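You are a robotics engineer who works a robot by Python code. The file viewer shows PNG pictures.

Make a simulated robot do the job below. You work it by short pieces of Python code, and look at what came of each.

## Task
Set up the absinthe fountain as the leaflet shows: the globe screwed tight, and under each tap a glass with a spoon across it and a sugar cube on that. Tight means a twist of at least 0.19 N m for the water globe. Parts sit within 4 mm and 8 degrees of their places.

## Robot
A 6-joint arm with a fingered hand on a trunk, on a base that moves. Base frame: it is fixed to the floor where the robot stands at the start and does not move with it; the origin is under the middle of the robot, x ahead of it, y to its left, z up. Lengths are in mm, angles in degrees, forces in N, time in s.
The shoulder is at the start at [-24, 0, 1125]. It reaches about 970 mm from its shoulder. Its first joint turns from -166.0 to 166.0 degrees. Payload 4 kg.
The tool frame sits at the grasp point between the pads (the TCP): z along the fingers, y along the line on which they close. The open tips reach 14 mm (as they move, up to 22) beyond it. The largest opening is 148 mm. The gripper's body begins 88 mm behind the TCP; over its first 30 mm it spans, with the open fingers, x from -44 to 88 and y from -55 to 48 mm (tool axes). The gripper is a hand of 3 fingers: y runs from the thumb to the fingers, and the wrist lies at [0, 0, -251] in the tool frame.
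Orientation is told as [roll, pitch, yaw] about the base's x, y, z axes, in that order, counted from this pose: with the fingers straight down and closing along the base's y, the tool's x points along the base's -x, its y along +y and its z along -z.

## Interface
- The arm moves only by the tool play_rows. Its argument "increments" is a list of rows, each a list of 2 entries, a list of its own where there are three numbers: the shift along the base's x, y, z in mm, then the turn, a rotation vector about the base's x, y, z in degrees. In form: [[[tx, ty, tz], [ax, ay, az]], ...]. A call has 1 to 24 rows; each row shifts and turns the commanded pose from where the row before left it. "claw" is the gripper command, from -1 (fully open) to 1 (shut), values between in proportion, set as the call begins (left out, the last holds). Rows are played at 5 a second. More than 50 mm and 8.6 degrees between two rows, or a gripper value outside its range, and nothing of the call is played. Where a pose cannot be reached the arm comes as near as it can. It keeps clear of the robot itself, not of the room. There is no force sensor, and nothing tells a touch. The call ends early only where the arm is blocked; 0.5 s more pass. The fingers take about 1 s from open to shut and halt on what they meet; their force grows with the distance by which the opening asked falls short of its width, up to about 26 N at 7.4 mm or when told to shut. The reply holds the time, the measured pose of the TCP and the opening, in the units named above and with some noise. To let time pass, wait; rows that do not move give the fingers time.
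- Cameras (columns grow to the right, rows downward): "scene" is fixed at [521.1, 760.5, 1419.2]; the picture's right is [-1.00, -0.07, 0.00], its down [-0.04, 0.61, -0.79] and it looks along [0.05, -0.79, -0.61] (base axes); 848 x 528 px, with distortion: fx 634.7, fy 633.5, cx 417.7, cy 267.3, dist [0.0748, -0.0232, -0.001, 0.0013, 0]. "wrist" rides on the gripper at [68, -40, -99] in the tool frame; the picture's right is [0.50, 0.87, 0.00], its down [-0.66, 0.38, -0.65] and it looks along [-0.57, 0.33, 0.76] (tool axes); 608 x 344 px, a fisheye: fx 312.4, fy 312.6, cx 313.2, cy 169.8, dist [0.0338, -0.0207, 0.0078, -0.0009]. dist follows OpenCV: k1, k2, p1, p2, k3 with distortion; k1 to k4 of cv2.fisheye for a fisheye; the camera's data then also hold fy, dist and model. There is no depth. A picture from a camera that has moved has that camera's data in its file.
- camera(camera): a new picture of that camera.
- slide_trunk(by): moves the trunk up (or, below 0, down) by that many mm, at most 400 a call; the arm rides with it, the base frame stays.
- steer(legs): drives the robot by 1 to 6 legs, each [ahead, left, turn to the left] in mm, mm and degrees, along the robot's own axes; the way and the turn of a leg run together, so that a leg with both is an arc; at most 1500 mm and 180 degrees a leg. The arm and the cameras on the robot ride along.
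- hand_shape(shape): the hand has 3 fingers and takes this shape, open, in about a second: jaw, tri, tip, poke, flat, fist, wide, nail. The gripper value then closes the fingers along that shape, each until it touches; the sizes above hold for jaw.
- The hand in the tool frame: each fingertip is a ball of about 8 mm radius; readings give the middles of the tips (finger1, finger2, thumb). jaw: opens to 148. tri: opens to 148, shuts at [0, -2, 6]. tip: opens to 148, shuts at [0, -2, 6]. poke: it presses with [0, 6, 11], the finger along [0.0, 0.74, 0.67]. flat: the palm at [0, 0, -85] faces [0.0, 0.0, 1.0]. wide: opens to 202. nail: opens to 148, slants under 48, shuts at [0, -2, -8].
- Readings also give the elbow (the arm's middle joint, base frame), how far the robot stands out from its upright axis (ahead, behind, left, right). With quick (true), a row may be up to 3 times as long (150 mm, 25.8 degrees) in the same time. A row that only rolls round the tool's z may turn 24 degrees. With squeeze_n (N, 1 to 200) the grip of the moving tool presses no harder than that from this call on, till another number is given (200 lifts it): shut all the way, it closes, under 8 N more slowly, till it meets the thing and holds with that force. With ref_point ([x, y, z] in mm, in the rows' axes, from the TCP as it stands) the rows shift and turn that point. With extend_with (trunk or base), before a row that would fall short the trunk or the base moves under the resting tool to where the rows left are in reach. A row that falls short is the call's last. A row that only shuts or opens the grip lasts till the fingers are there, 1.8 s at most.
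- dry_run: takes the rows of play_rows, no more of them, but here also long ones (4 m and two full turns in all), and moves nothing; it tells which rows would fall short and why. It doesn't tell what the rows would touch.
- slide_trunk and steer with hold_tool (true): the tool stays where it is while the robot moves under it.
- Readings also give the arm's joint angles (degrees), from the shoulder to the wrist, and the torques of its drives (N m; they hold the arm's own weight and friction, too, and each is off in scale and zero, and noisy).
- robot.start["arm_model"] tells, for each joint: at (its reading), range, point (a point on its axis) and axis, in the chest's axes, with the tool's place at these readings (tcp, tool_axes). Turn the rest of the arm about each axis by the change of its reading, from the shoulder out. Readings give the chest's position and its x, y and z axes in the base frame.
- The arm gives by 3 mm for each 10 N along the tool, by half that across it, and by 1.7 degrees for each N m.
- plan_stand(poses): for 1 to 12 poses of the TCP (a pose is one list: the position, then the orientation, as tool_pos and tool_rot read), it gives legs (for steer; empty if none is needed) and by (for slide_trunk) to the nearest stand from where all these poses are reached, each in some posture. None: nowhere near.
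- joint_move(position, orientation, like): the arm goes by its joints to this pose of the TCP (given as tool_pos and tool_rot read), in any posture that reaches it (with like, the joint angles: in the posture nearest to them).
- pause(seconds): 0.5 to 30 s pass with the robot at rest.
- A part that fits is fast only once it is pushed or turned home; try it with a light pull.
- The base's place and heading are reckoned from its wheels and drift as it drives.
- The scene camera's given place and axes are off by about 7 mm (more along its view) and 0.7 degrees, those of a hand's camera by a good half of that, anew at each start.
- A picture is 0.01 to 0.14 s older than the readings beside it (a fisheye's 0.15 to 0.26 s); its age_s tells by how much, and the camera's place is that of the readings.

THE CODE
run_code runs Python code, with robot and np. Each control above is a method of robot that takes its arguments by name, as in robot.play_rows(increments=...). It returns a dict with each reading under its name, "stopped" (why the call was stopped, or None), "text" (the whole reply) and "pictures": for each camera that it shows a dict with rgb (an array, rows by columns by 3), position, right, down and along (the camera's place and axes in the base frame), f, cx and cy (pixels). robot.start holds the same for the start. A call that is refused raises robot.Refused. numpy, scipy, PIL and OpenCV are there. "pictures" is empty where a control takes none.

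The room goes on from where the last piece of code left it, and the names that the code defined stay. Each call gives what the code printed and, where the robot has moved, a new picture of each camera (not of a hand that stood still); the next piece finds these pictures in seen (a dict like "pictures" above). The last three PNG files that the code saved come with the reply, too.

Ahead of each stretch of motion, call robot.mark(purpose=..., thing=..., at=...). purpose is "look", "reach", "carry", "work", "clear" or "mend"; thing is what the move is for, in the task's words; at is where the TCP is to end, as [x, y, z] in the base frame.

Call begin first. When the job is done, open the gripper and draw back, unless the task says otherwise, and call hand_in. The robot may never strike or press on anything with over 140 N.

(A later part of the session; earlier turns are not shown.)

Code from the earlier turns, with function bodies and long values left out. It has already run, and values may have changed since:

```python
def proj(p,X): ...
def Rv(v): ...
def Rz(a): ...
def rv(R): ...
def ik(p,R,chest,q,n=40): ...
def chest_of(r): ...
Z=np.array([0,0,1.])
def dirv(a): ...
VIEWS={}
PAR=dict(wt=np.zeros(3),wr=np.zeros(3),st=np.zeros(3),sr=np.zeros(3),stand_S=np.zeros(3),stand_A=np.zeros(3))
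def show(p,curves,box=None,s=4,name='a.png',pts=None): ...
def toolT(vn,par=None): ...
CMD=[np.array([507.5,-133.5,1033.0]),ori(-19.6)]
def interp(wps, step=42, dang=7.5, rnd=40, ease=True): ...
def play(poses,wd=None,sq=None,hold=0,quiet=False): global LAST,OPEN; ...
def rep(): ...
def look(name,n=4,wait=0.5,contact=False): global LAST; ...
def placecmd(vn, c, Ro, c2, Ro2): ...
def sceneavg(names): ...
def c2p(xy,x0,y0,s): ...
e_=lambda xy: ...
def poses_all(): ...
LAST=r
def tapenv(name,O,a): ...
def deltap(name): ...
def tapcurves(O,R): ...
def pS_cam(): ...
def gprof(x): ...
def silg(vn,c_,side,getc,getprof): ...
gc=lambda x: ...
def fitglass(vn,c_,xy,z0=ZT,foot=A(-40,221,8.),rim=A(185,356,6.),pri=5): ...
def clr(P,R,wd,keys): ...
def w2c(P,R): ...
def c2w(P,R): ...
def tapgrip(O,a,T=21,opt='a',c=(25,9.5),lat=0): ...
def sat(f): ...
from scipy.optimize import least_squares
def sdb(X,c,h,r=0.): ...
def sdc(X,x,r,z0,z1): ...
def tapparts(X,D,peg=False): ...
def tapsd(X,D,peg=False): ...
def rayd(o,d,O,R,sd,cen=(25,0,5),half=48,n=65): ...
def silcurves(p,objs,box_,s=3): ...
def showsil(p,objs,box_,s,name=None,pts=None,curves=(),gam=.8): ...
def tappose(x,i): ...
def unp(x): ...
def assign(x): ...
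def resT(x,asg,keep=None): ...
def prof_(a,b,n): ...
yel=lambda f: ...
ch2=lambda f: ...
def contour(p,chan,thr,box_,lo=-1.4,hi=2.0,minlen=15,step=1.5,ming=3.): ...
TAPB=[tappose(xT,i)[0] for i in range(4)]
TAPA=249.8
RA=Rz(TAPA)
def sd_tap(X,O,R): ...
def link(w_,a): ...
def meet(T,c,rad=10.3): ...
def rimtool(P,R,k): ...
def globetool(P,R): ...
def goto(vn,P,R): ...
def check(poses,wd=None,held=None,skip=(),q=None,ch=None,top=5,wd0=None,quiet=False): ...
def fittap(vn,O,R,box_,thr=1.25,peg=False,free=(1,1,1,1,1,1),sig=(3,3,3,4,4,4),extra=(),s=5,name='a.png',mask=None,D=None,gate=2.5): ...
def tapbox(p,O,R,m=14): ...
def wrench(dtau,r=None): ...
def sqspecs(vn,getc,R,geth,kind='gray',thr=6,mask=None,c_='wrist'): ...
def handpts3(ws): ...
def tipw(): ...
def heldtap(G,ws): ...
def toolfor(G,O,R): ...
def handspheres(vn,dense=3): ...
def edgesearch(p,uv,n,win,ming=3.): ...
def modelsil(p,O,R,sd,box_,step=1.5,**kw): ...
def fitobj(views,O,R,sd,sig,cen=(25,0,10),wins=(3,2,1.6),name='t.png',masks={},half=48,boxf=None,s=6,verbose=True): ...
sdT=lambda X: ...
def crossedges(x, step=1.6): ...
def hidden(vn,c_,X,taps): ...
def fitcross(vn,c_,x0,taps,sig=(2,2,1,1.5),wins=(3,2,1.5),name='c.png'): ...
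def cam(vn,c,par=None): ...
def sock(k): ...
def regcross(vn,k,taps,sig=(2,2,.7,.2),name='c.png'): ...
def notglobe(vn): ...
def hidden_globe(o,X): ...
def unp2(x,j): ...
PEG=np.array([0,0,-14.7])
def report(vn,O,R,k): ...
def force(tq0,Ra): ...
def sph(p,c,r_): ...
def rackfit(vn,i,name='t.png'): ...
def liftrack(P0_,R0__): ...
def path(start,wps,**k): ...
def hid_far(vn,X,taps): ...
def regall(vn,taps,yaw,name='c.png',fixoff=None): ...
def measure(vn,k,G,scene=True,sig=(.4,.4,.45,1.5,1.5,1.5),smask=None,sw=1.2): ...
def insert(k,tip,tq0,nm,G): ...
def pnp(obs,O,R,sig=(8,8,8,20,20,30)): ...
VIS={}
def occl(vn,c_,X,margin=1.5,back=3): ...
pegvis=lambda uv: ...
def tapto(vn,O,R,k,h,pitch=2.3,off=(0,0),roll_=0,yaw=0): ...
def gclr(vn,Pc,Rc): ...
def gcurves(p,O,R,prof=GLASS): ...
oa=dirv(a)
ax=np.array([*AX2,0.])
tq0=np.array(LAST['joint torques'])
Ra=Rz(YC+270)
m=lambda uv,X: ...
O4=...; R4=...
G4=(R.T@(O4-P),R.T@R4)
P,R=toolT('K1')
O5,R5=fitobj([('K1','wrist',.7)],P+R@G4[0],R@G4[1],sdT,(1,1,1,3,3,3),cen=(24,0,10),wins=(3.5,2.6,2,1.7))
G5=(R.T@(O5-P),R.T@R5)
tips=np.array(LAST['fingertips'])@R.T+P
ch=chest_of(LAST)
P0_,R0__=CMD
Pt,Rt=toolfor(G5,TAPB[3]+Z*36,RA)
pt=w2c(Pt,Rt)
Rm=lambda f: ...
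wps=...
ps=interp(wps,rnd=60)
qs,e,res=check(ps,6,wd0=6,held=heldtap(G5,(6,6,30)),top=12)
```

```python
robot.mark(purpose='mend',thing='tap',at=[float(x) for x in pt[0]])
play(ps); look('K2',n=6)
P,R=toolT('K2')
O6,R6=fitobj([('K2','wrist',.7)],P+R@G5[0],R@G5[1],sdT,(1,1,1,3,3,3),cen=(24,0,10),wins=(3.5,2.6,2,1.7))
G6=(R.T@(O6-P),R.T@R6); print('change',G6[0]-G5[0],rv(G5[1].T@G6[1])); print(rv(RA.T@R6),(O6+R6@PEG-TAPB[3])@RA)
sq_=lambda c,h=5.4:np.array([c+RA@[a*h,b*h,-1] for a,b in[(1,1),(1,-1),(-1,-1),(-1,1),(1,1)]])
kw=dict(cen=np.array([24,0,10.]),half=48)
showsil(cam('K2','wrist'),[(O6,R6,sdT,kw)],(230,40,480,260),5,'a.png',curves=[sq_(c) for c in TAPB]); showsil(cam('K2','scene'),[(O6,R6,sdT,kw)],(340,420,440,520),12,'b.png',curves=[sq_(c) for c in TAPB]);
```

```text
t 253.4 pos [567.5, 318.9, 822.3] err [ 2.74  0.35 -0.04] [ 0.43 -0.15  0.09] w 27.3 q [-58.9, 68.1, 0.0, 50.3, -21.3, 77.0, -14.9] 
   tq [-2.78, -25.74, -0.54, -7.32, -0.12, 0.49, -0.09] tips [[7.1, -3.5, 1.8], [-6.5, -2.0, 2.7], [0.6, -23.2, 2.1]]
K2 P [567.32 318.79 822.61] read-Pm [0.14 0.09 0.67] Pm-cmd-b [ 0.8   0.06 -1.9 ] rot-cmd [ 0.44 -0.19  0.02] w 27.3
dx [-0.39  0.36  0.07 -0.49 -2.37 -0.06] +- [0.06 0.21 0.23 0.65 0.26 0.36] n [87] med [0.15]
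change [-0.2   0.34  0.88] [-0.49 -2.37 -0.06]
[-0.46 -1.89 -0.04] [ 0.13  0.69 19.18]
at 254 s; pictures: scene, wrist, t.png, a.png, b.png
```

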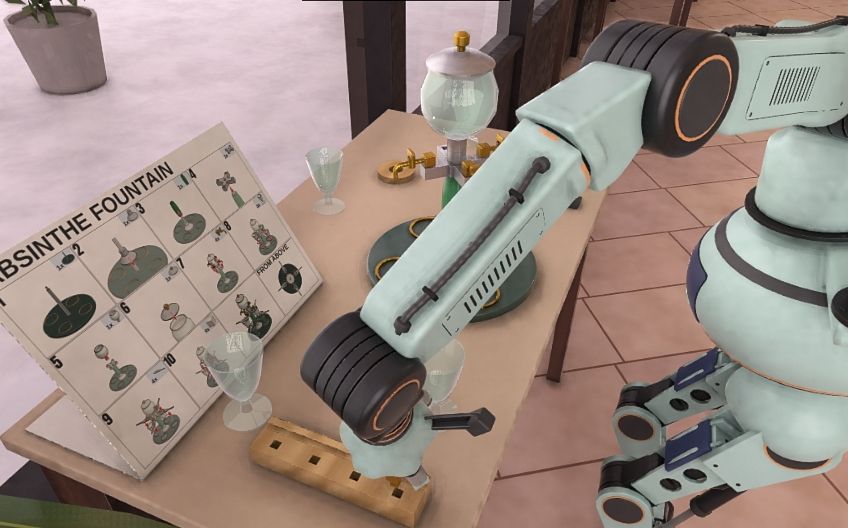

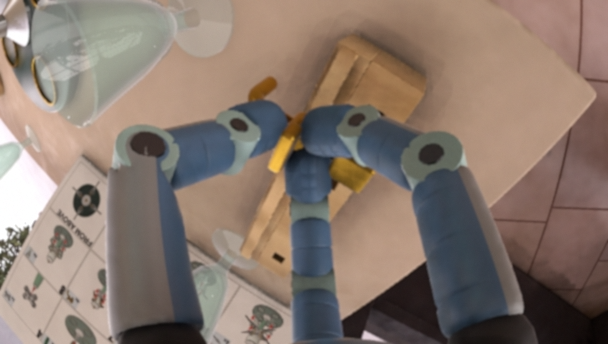

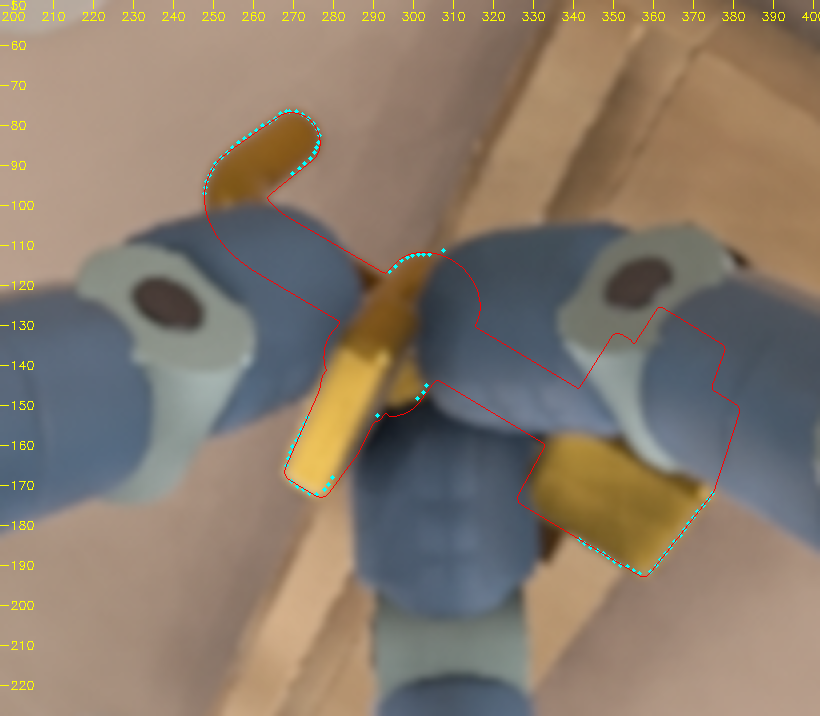

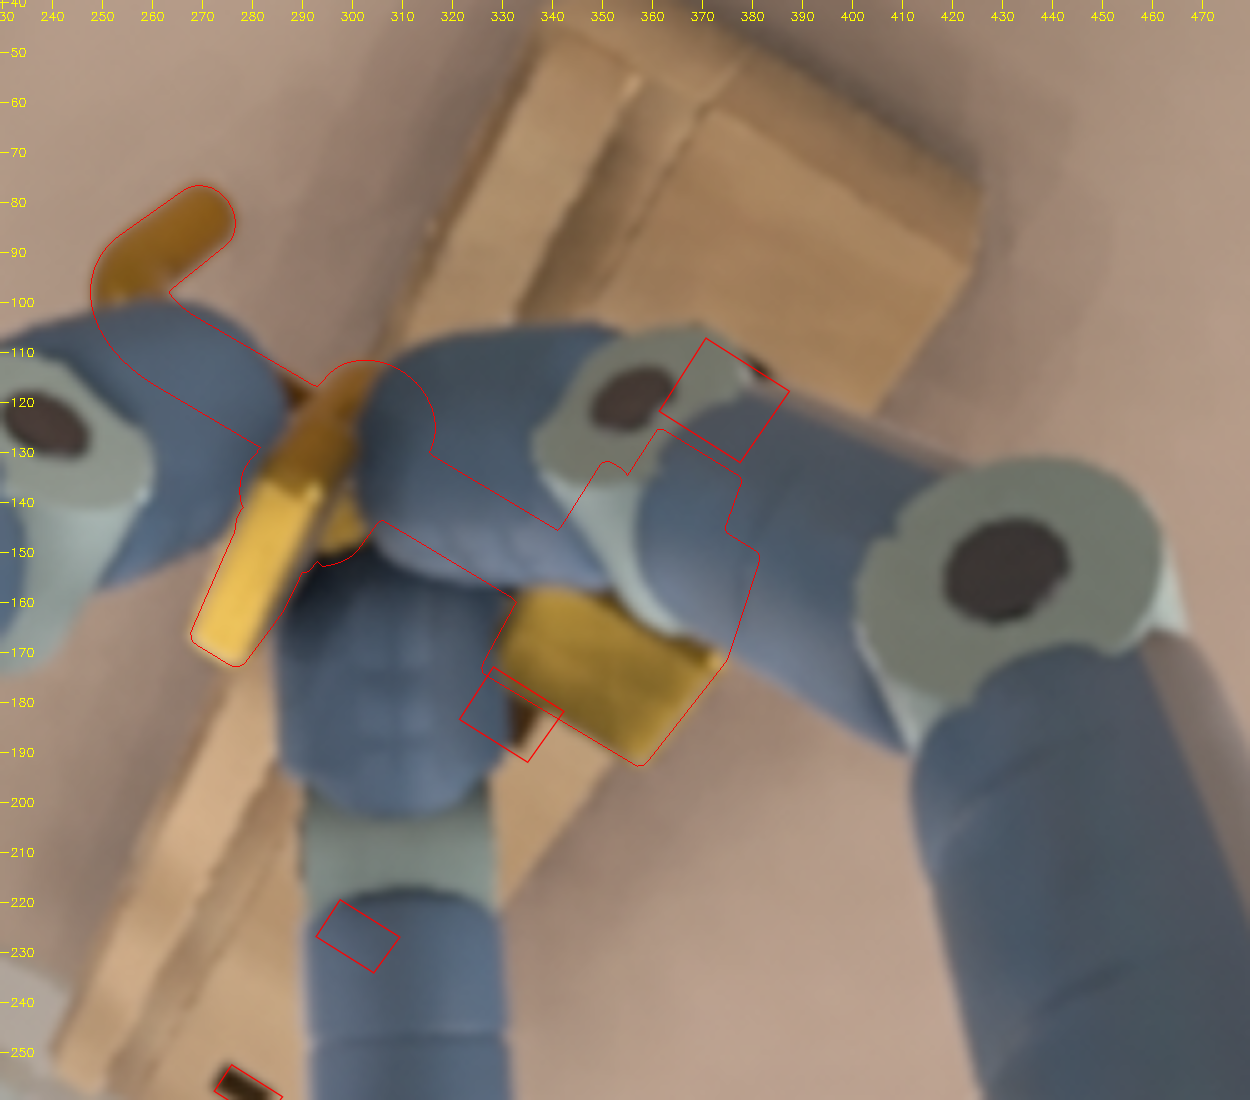

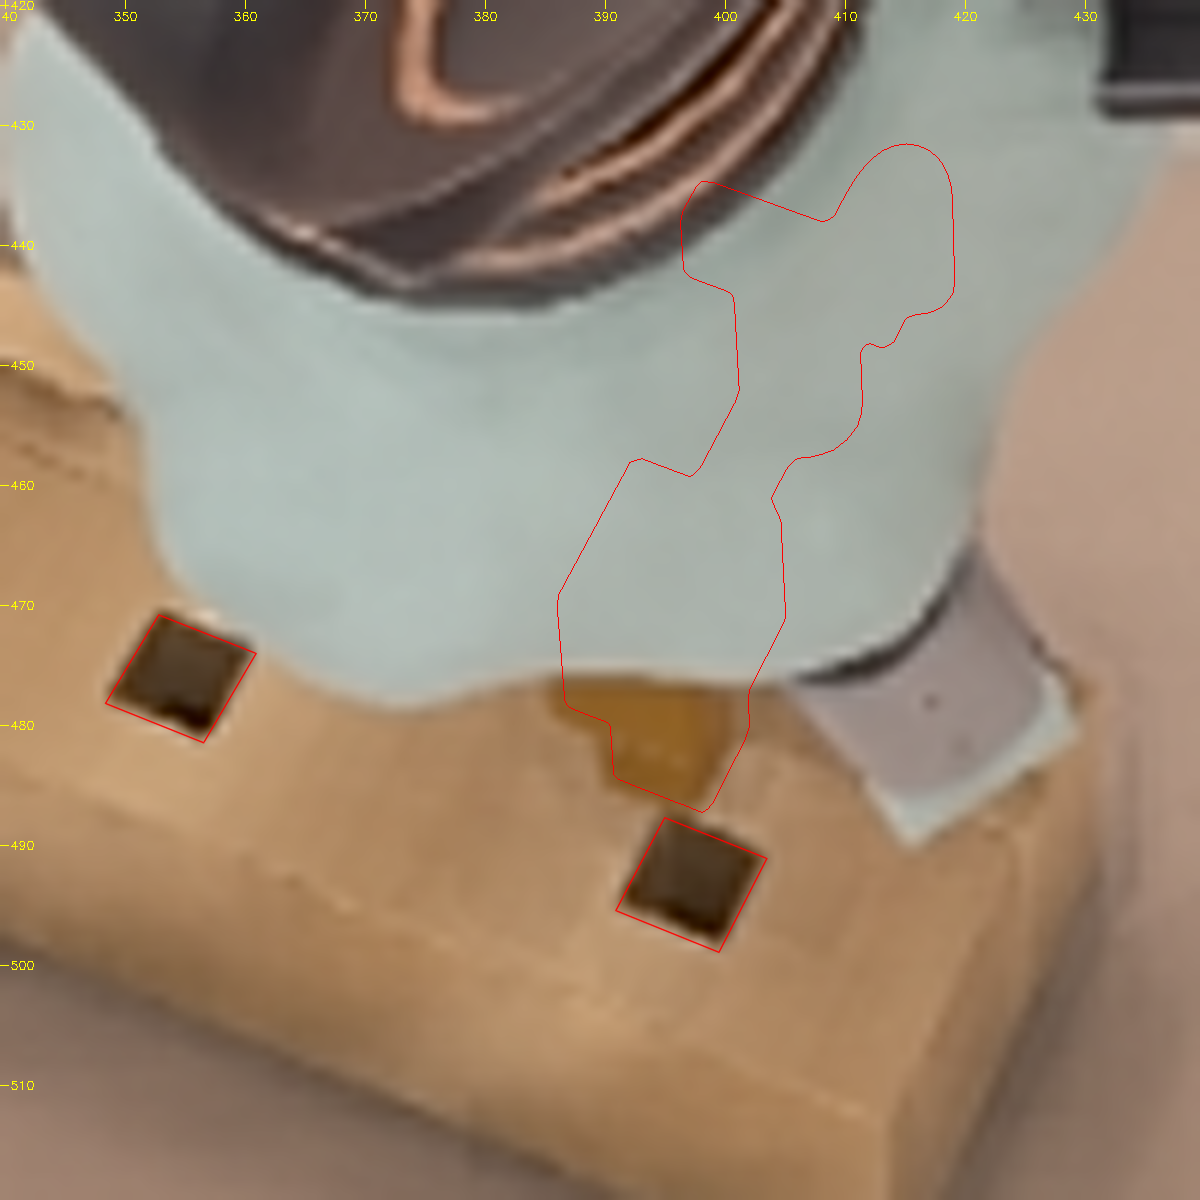

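```python
RO=np.array(TAPB[3])-Z*1.0
def rackpts(g,holes):
    h,pit,xa,xb,zr,ye,yaw=g; Rr=RA@Rz(yaw); L=[]
    for i in holes:
        for s in(-1,1):
            for t in np.linspace(-3.5,3.5,6): L+= [[s*h,(3-i)*pit+t,0,0,1,0,0],[t,(3-i)*pit+s*h,0,1,0,0,0]]
    for t in np.arange(-20,185,4.): L+=[[xa,t,0,0,1,0,1],[xb,t,zr,0,1,0,2]]
    for t in np.arange(-20,5,2.): L.append([t,ye,0,1,0,0,3])
    L=np.array(L); return L[:,:3]@Rr.T+RO,L[:,3:6]@Rr.T,L[:,6]
def hidtap(p,X,taps):
    d=X-p['position']; Ln=np.linalg.norm(d,axis=1); d/=Ln[:,None]; m=np.zeros(len(X),bool)
    for O,R in taps: m|=rayd(p['position'],d,O,R,sdT,cen=np.array([24,0,10.]),half=48)[0]<2
    return m
def rackbundle(vs,g0,gs,wins=(4,2.5,1.8),show_=()):
    # vs: (view,cam,holes,taps,sigma)
    x=np.r_[g0,np.zeros(3*len(vs))]; sg=np.r_[gs,np.concatenate([[v[4]]*3 for v in vs])]; x0=x.copy(); cams=[cam(v[0],v[1]) for v in vs]
    for win in wins:
        dat=[]
        for k,(v,p) in enumerate(zip(vs,cams)):
            X,T_,K=rackpts(x[:7],v[2]); X=X-x[7+3*k:10+3*k]; uv=proj(p,X); tg=proj(p,X+T_*.1)-uv; tg/=np.linalg.norm(tg,axis=1)[:,None]; n=np.c_[-tg[:,1],tg[:,0]]
            u2,ok=edgesearch(p,uv,n,win if v[1]=='wrist' else 1.5,2.5); ok&=~occl(v[0],v[1],X,2.5 if len(v)<6 else v[5])&~hidtap(p,X,v[3])
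            if v[1]=='scene': ok&=K==0
            dat.append((ok,u2[ok],n[ok]))
        fs=.2*win+.05
        def res(x): return [((proj(p,rackpts(x[:7],v[2])[0][d[0]]-x[7+3*k:10+3*k])-d[1])*d[2]).sum(1) for k,(v,p,d) in enumerate(zip(vs,cams,dat))]
        f_=lambda x:np.r_[np.concatenate([np.sign(r_)*fs*np.sqrt(np.log1p((r_/fs)**2))*1.5 for r_ in res(x)]),(x-x0)/sg]
        sol=least_squares(f_,x,x_scale=sg,max_nfev=12); x=sol.x
    sd=np.sqrt(np.diag(np.linalg.inv(sol.jac.T@sol.jac))); print('g',x[:7],'+-',sd[:7])
    for k,(v,r_) in enumerate(zip(vs,res(x))): print(v[:2],x[7+3*k:10+3*k]@RA,sd[7+3*k:10+3*k],len(r_),np.median(np.abs(r_)).round(2))
    for j,k in enumerate(show_):
        X,T_,K=rackpts(x[:7],vs[k][2]); X=X-x[7+3*k:10+3*k]; show(cams[k],[np.array([a-t*.7,a+t*.7]) for a,t in zip(X,T_)],[200,0,500,300] if vs[k][1]=='wrist' else [340,420,440,520],4 if vs[k][1]=='wrist' else 12,'abc'[j]+'.png',dat[k][1])
    return x[:7],x[7:].reshape(-1,3)
tp=lambda ii:[(np.array(TAPB[i]),RA) for i in ii]
vs=[('H1','wrist',[3],tp([2,1,0]),1.),('H2','wrist',[3],tp([2,1,0]),1.),('J1','wrist',[1],tp([0]),1.),('J2','wrist',[1],tp([0]),1.),('J6','wrist',[1],tp([0]),1.),('K2','wrist',[0,2],[(O6,R6)],1.),('J8','scene',[0,1,2,3],[],1.),('K2','scene',[2,3],[],1.,-8)]
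g,off=rackbundle(vs,[5.2,55.17,-24,24.3,3,-27,0],[.5,.3,2,2,1.5,3,.5],wins=(5,3,2,1.7),show_=(1,5,7))
```

```text
g [  5.36  54.98 -23.83  23.13   2.56 -27.4    0.01] +- [0.03 0.11 0.73 0.21 0.29 0.2  0.04]
('H1', 'wrist') [0.35 1.57 0.83] [0.23 0.42 0.64] 51 0.1
('H2', 'wrist') [-0.47  1.62  0.94] [0.26 0.47 0.52] 66 0.09
('J1', 'wrist') [0.18 1.05 0.14] [0.37 0.4  0.61] 38 0.09
('J2', 'wrist') [-0.32  0.87  0.72] [0.37 0.44 0.51] 42 0.1
('J6', 'wrist') [ 0.38  2.   -0.03] [0.37 0.4  0.52] 41 0.1
('K2', 'wrist') [-1.77  1.18 -0.72] [0.3  0.25 0.43] 69 0.23
('J8', 'scene') [-1.27  0.05 -1.  ] [0.2  0.53 0.79] 96 0.09
('K2', 'scene') [-0.51 -0.21 -0.43] [0.2  0.56 0.82] 48 0.09
at 254 s; pictures: a.png, b.png, c.png
```

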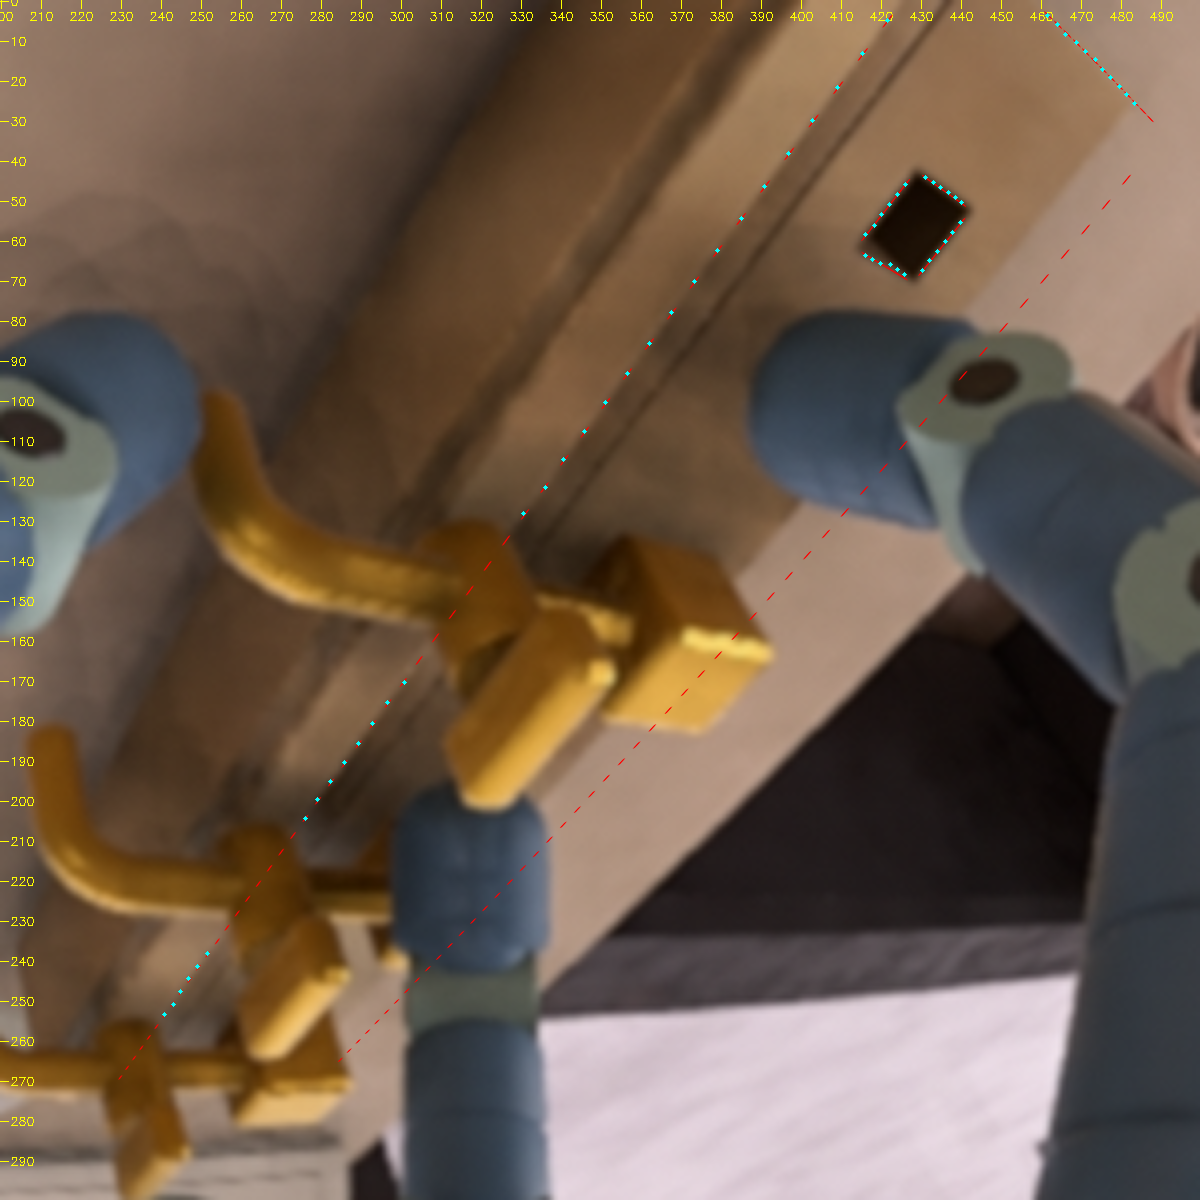

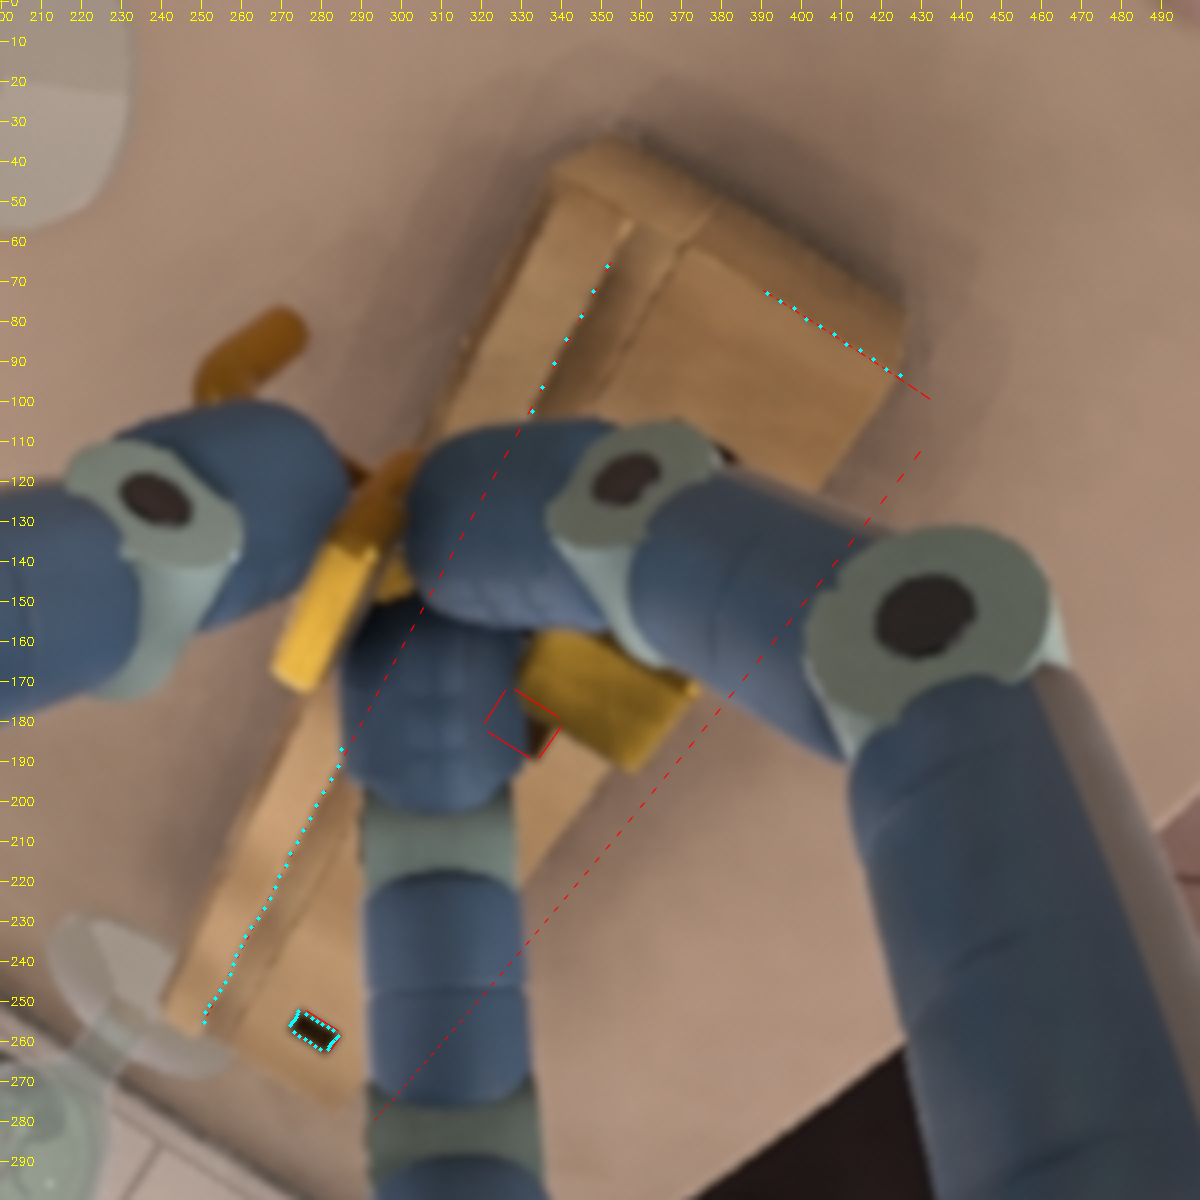

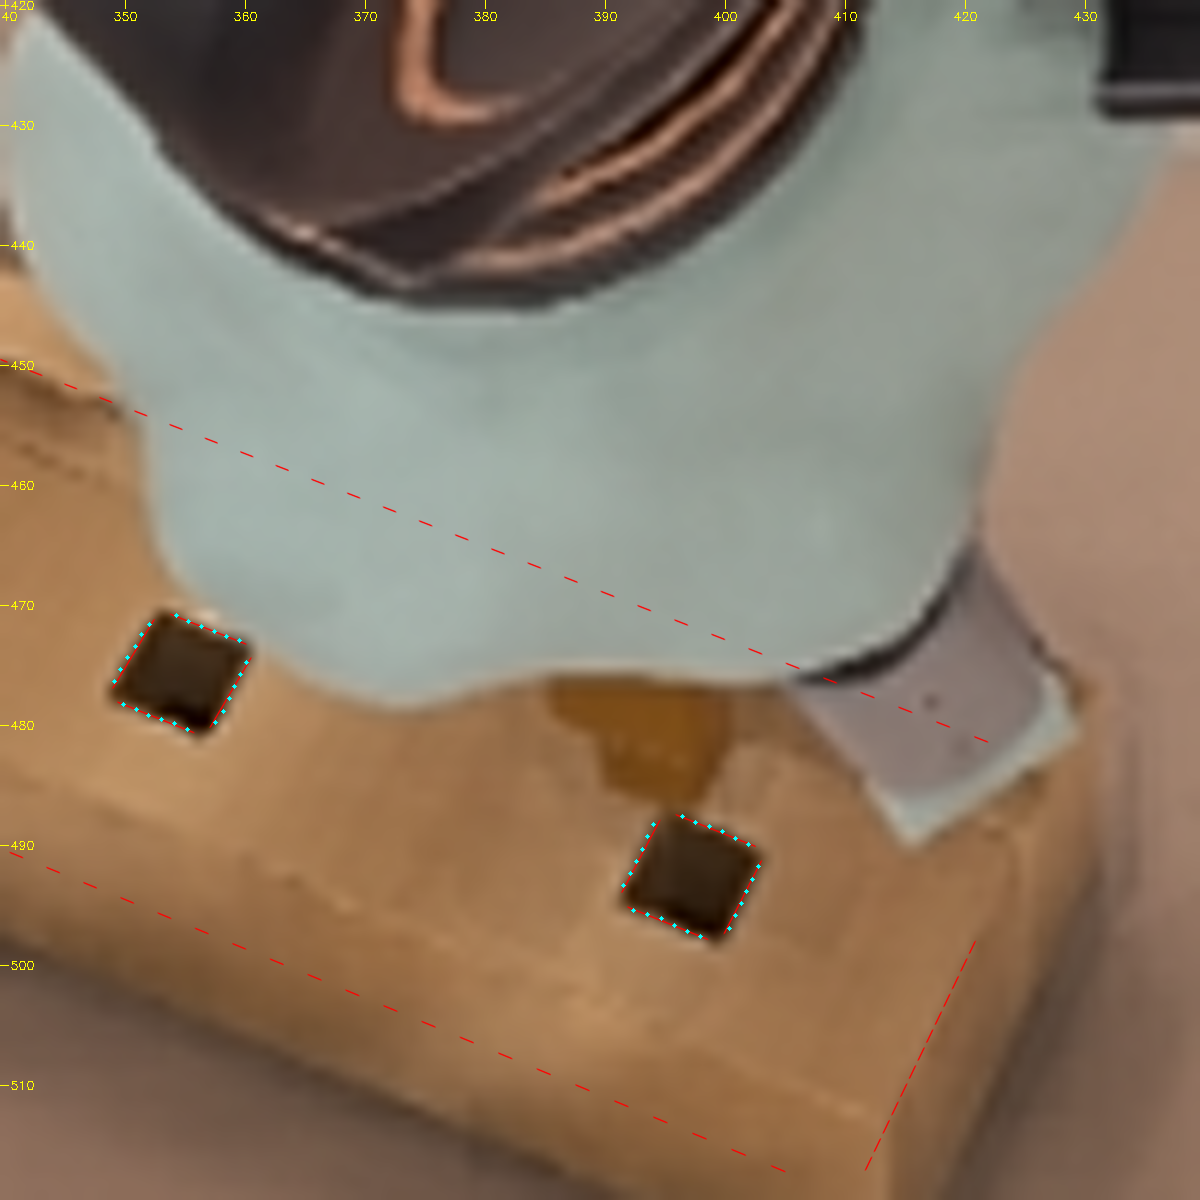

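```python
vs[6]=('J8','scene',[0,1,2,3],[],2.)
g,off=rackbundle(vs,[5.36,55.0,-17.5,23.1,2.6,-27.4,0],[.5,.1,2,2,1.5,3,.5],wins=(4,2.5,1.7),show_=(5,))
RG=g.copy()
def rackmeasure(vn,G,holes=(0,2),sh=(2,3),sig=(.5,.5,.5,1.5,1.5,1.5)):
    VIEWS[vn].pop('soff',None); PAR['e_'+vn]=np.zeros(6); P,R=toolT(vn)
    _,of=rackbundle([(vn,'wrist',list(holes),[(P+R@G[0],R@G[1])],1.5),(vn,'scene',list(sh),[(P+R@G[0],R@G[1])],1.,-8)],RG,[1e-3]*7,wins=(4,2.5,1.7))
    PAR['e_'+vn][:3]=of[0]; VIEWS[vn]['soff']=of[1]; P,R=toolT(vn)
    VIS[(vn,'scene')]=lambda uv:(uv[:,1]>VY)&(uv[:,0]<404)
    O_,R_=fitobj([(vn,'wrist',.7),(vn,'scene',1.6)],P+R@G[0],R@G[1],sdT,sig,cen=(24,0,10),wins=(2.6,2,1.7),masks={(vn,'scene'):lambda uv,X:(uv[:,1]>VY)&(X[:,2]>RO[2]+.5)})
    print('rot',rv(RA.T@R_),'peg tip',(O_+R_@PEG-RO)@RA,'origin',(O_-RO)@RA); return O_,R_,(R.T@(O_-P),R.T@R_)
VY=477.5
O7,R7,G7=rackmeasure('K2',G6)
```

```text
g [  5.36  54.98 -15.8   23.19   2.69 -28.71   0.01] +- [0.04 0.08 0.1  0.2  0.28 0.57 0.04]
('H1', 'wrist') [0.38 1.56 0.9 ] [0.2  0.36 0.51] 81 0.11
('H2', 'wrist') [-0.7   0.25  0.73] [0.55 0.52 0.47] 64 0.1
('J1', 'wrist') [0.17 1.05 0.14] [0.31 0.35 0.5 ] 55 0.09
('J2', 'wrist') [-0.56  0.94  0.49] [0.32 0.38 0.42] 55 0.1
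('J6', 'wrist') [ 0.07  0.   -0.39] [0.95 0.52 0.43] 40 0.12
('K2', 'wrist') [-1.77 -0.27 -0.13] [0.65 0.3  0.52] 72 0.3
('J8', 'scene') [-1.14  0.15 -1.26] [0.23 0.82 1.19] 96 0.09
('K2', 'scene') [-0.5  -0.2  -0.44] [0.2  0.55 0.82] 48 0.09
g [  5.36  54.98 -15.8   23.19   2.69 -28.71   0.01] +- [0. 0. 0. 0. 0. 0. 0.]
('K2', 'wrist') [-1.79 -0.3  -0.05] [0.18 0.13 0.39] 72 0.29
('K2', 'scene') [-0.5  -0.2  -0.43] [0.2  0.56 0.82] 45 0.1
dx [-0.02  0.29 -0.22  0.73 -0.34 -0.79] +- [0.06 0.16 0.17 0.39 0.2  0.2 ] n [82, 19] med [0.21, 0.08]
rot [ 0.28 -2.24 -0.81] peg tip [-1.52  1.33 19.77] origin [-2.1   1.26 34.45]
at 254 s; pictures: a.png, t.png
```

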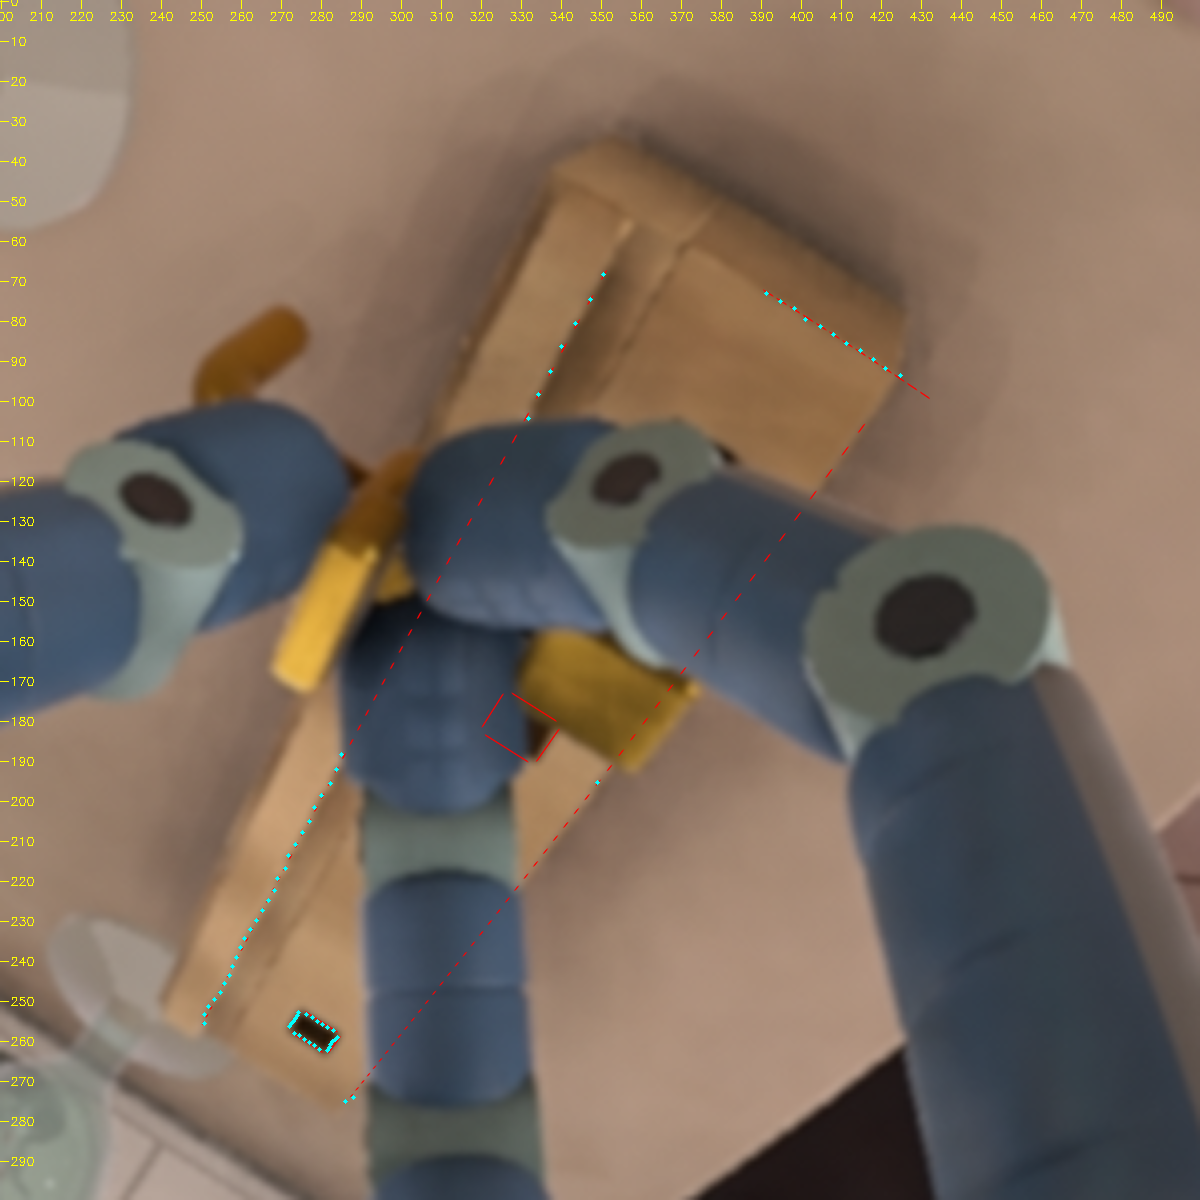

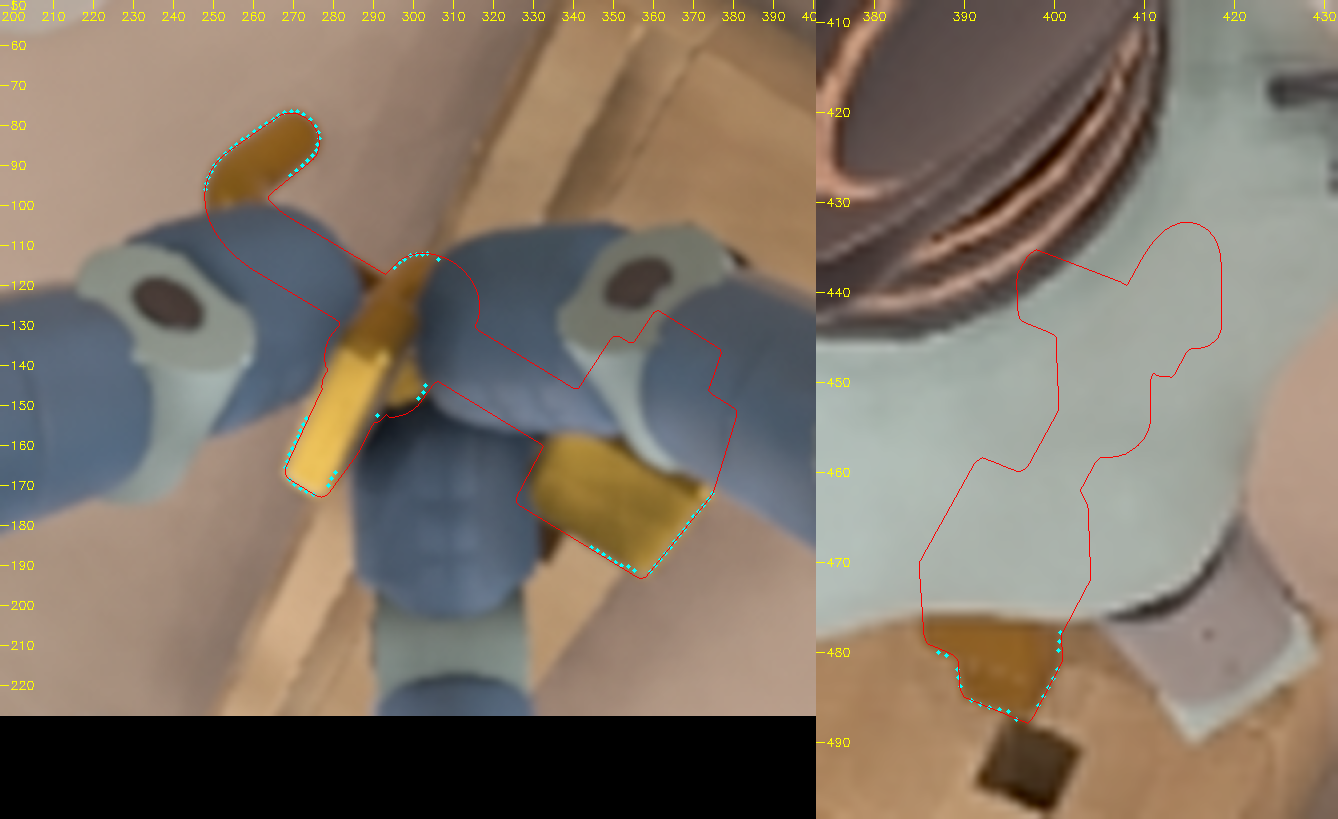

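```python
pt=placecmd('K2',O7+R7@PEG,R7,RO+Z*2.5,RA@Rv([0,-.3,0])); ps=interp([(pt[0]+Z*5,pt[1]),pt],step=10)
robot.mark(purpose='mend',thing='tap',at=[float(x) for x in pt[0]])
play(ps); look('K3',n=8,wait=0); tq0=np.array(LAST['joint torques'])
VY=484.5; show(cam('K3','scene'),[],(370,465,430,510),20,'b.png')
O7,R7,G7=rackmeasure('K3',G7,sh=(2,3))
```

```text
t 254.8 pos [566.1, 315.8, 804.4] err [ 3.18 -0.53 -0.2 ] [ 0.31 -0.36 -0.23] w 27.3 q [-58.4, 67.4, 0.0, 54.2, -21.1, 72.0, -14.7] 
   tq [-2.59, -24.97, -0.12, -7.04, -0.22, 0.41, -0.12] tips [[7.1, -3.5, 1.8], [-6.5, -2.0, 2.7], [0.6, -23.2, 2.1]]
K3 P [565.47 315.99 805.3 ] read-Pm [ 0.39  0.04 -0.51] Pm-cmd-b [ 0.79 -0.78 -1.29] rot-cmd [ 0.29 -0.34 -0.26] w 27.3
g [  5.36  54.98 -15.8   23.19   2.69 -28.71   0.01] +- [0. 0. 0. 0. 0. 0. 0.]
('K3', 'wrist') [-1.92 -0.48  1.43] [0.26 0.12 0.33] 73 0.18
('K3', 'scene') [-0.45 -0.23 -0.39] [0.27 0.57 0.83] 31 0.11
dx [-0.13  0.15 -0.44  0.39 -0.5  -0.38] +- [0.07 0.18 0.18 0.42 0.28 0.2 ] n [82, 19] med [0.2, 0.3]
rot [ 0.59 -0.89 -0.66] peg tip [0.59 0.68 3.74] origin [ 0.36  0.53 18.44]
at 255 s; pictures: scene, wrist, b.png, t.png
```

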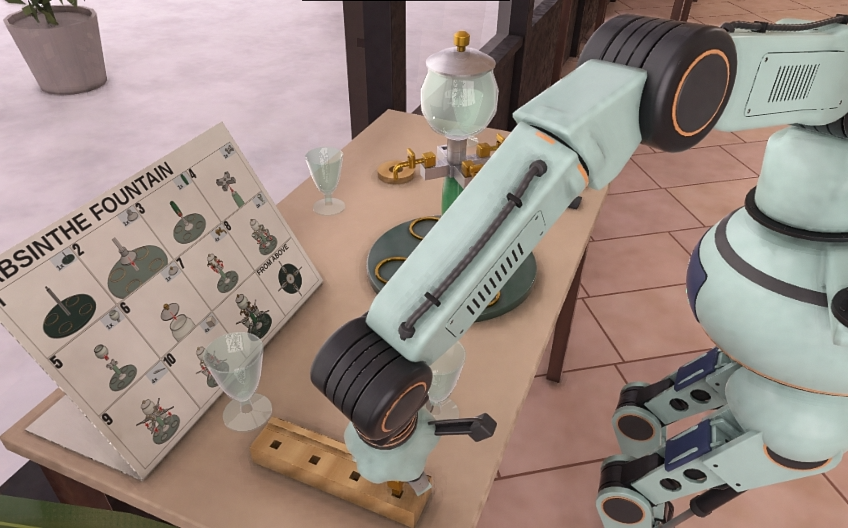

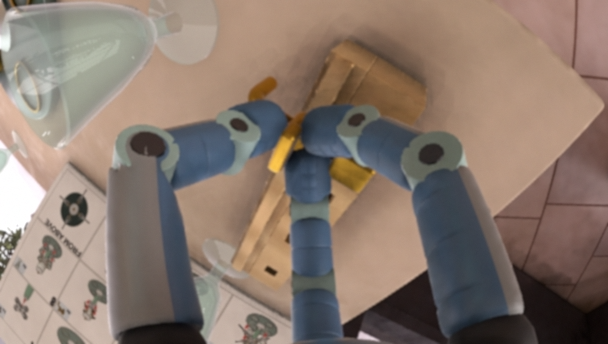

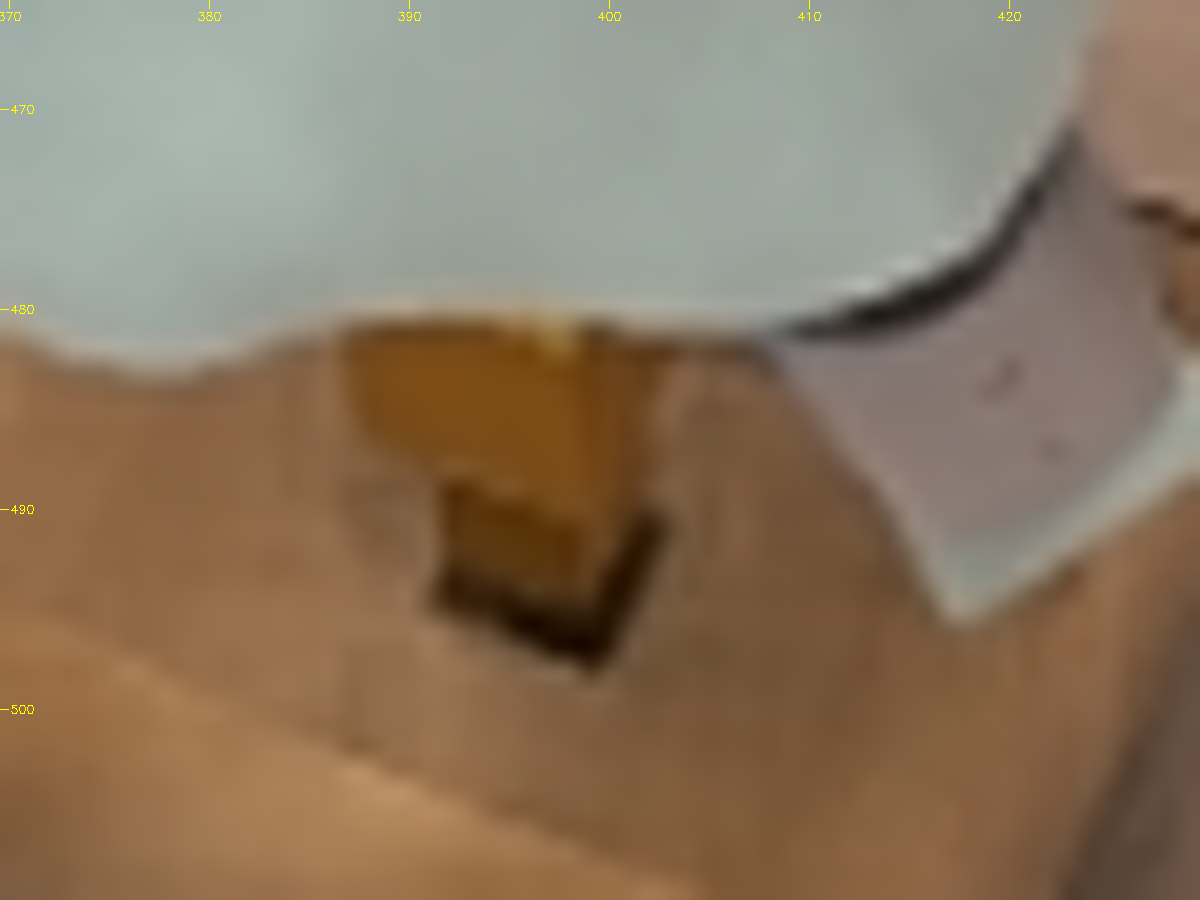

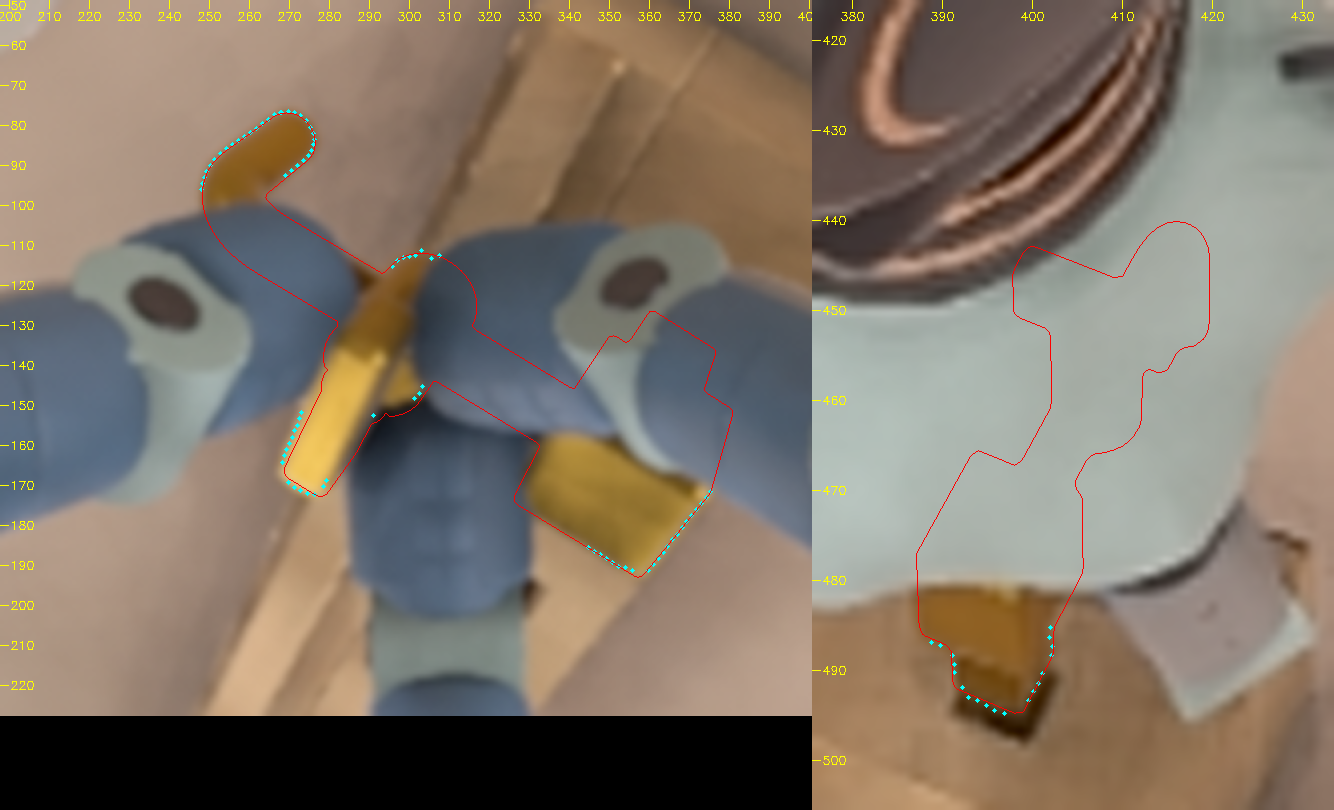

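```python
P0_,R0__=CMD; d=RA@np.array([-.55,-.7,-2.7])
robot.mark(purpose='mend',thing='tap',at=[float(x) for x in P0_+d])
play([(P0_+d,R0__)],hold=1); look('K4',n=8,wait=0); tq0=np.array(LAST['joint torques'])
VY=485; show(cam('K4','scene'),[],(370,465,430,510),20,'b.png')
O7,R7,G7=rackmeasure('K4',G7,sh=(2,3))
```

```text
t 255.5 pos [565.5, 316.2, 803.1] err [ 3.05 -0.89  1.2 ] [ 0.31 -0.36 -0.23] w 27.3 q [-58.5, 67.6, 0.0, 54.2, -21.1, 71.9, -14.5] 
   tq [-2.87, -24.99, -0.3, -7.49, -0.2, 0.38, -0.13] tips [[7.1, -3.5, 1.8], [-6.5, -2.0, 2.7], [0.6, -23.2, 2.1]]
K4 P [565.01 316.77 802.91] read-Pm [ 0.25 -0.34  0.44] Pm-cmd-b [ 0.8  -0.75 -0.84] rot-cmd [ 0.27 -0.37 -0.28] w 27.3
g [  5.36  54.98 -15.8   23.19   2.69 -28.71   0.01] +- [0. 0. 0. 0. 0. 0. 0.]
('K4', 'wrist') [-1.54 -0.34  0.85] [0.24 0.12 0.35] 76 0.26
('K4', 'scene') [-0.45 -0.24 -0.36] [0.29 0.59 0.83] 24 0.11
dx [ 0.1  -0.04  0.22 -0.97  0.4   0.63] +- [0.07 0.16 0.19 0.4  0.25 0.19] n [84, 17] med [0.23, 0.28]
rot [-0.35 -0.49 -0.06] peg tip [ 0.31 -0.58  1.17] origin [ 0.19 -0.49 15.87]
at 256 s; pictures: scene, wrist, b.png, t.png
```

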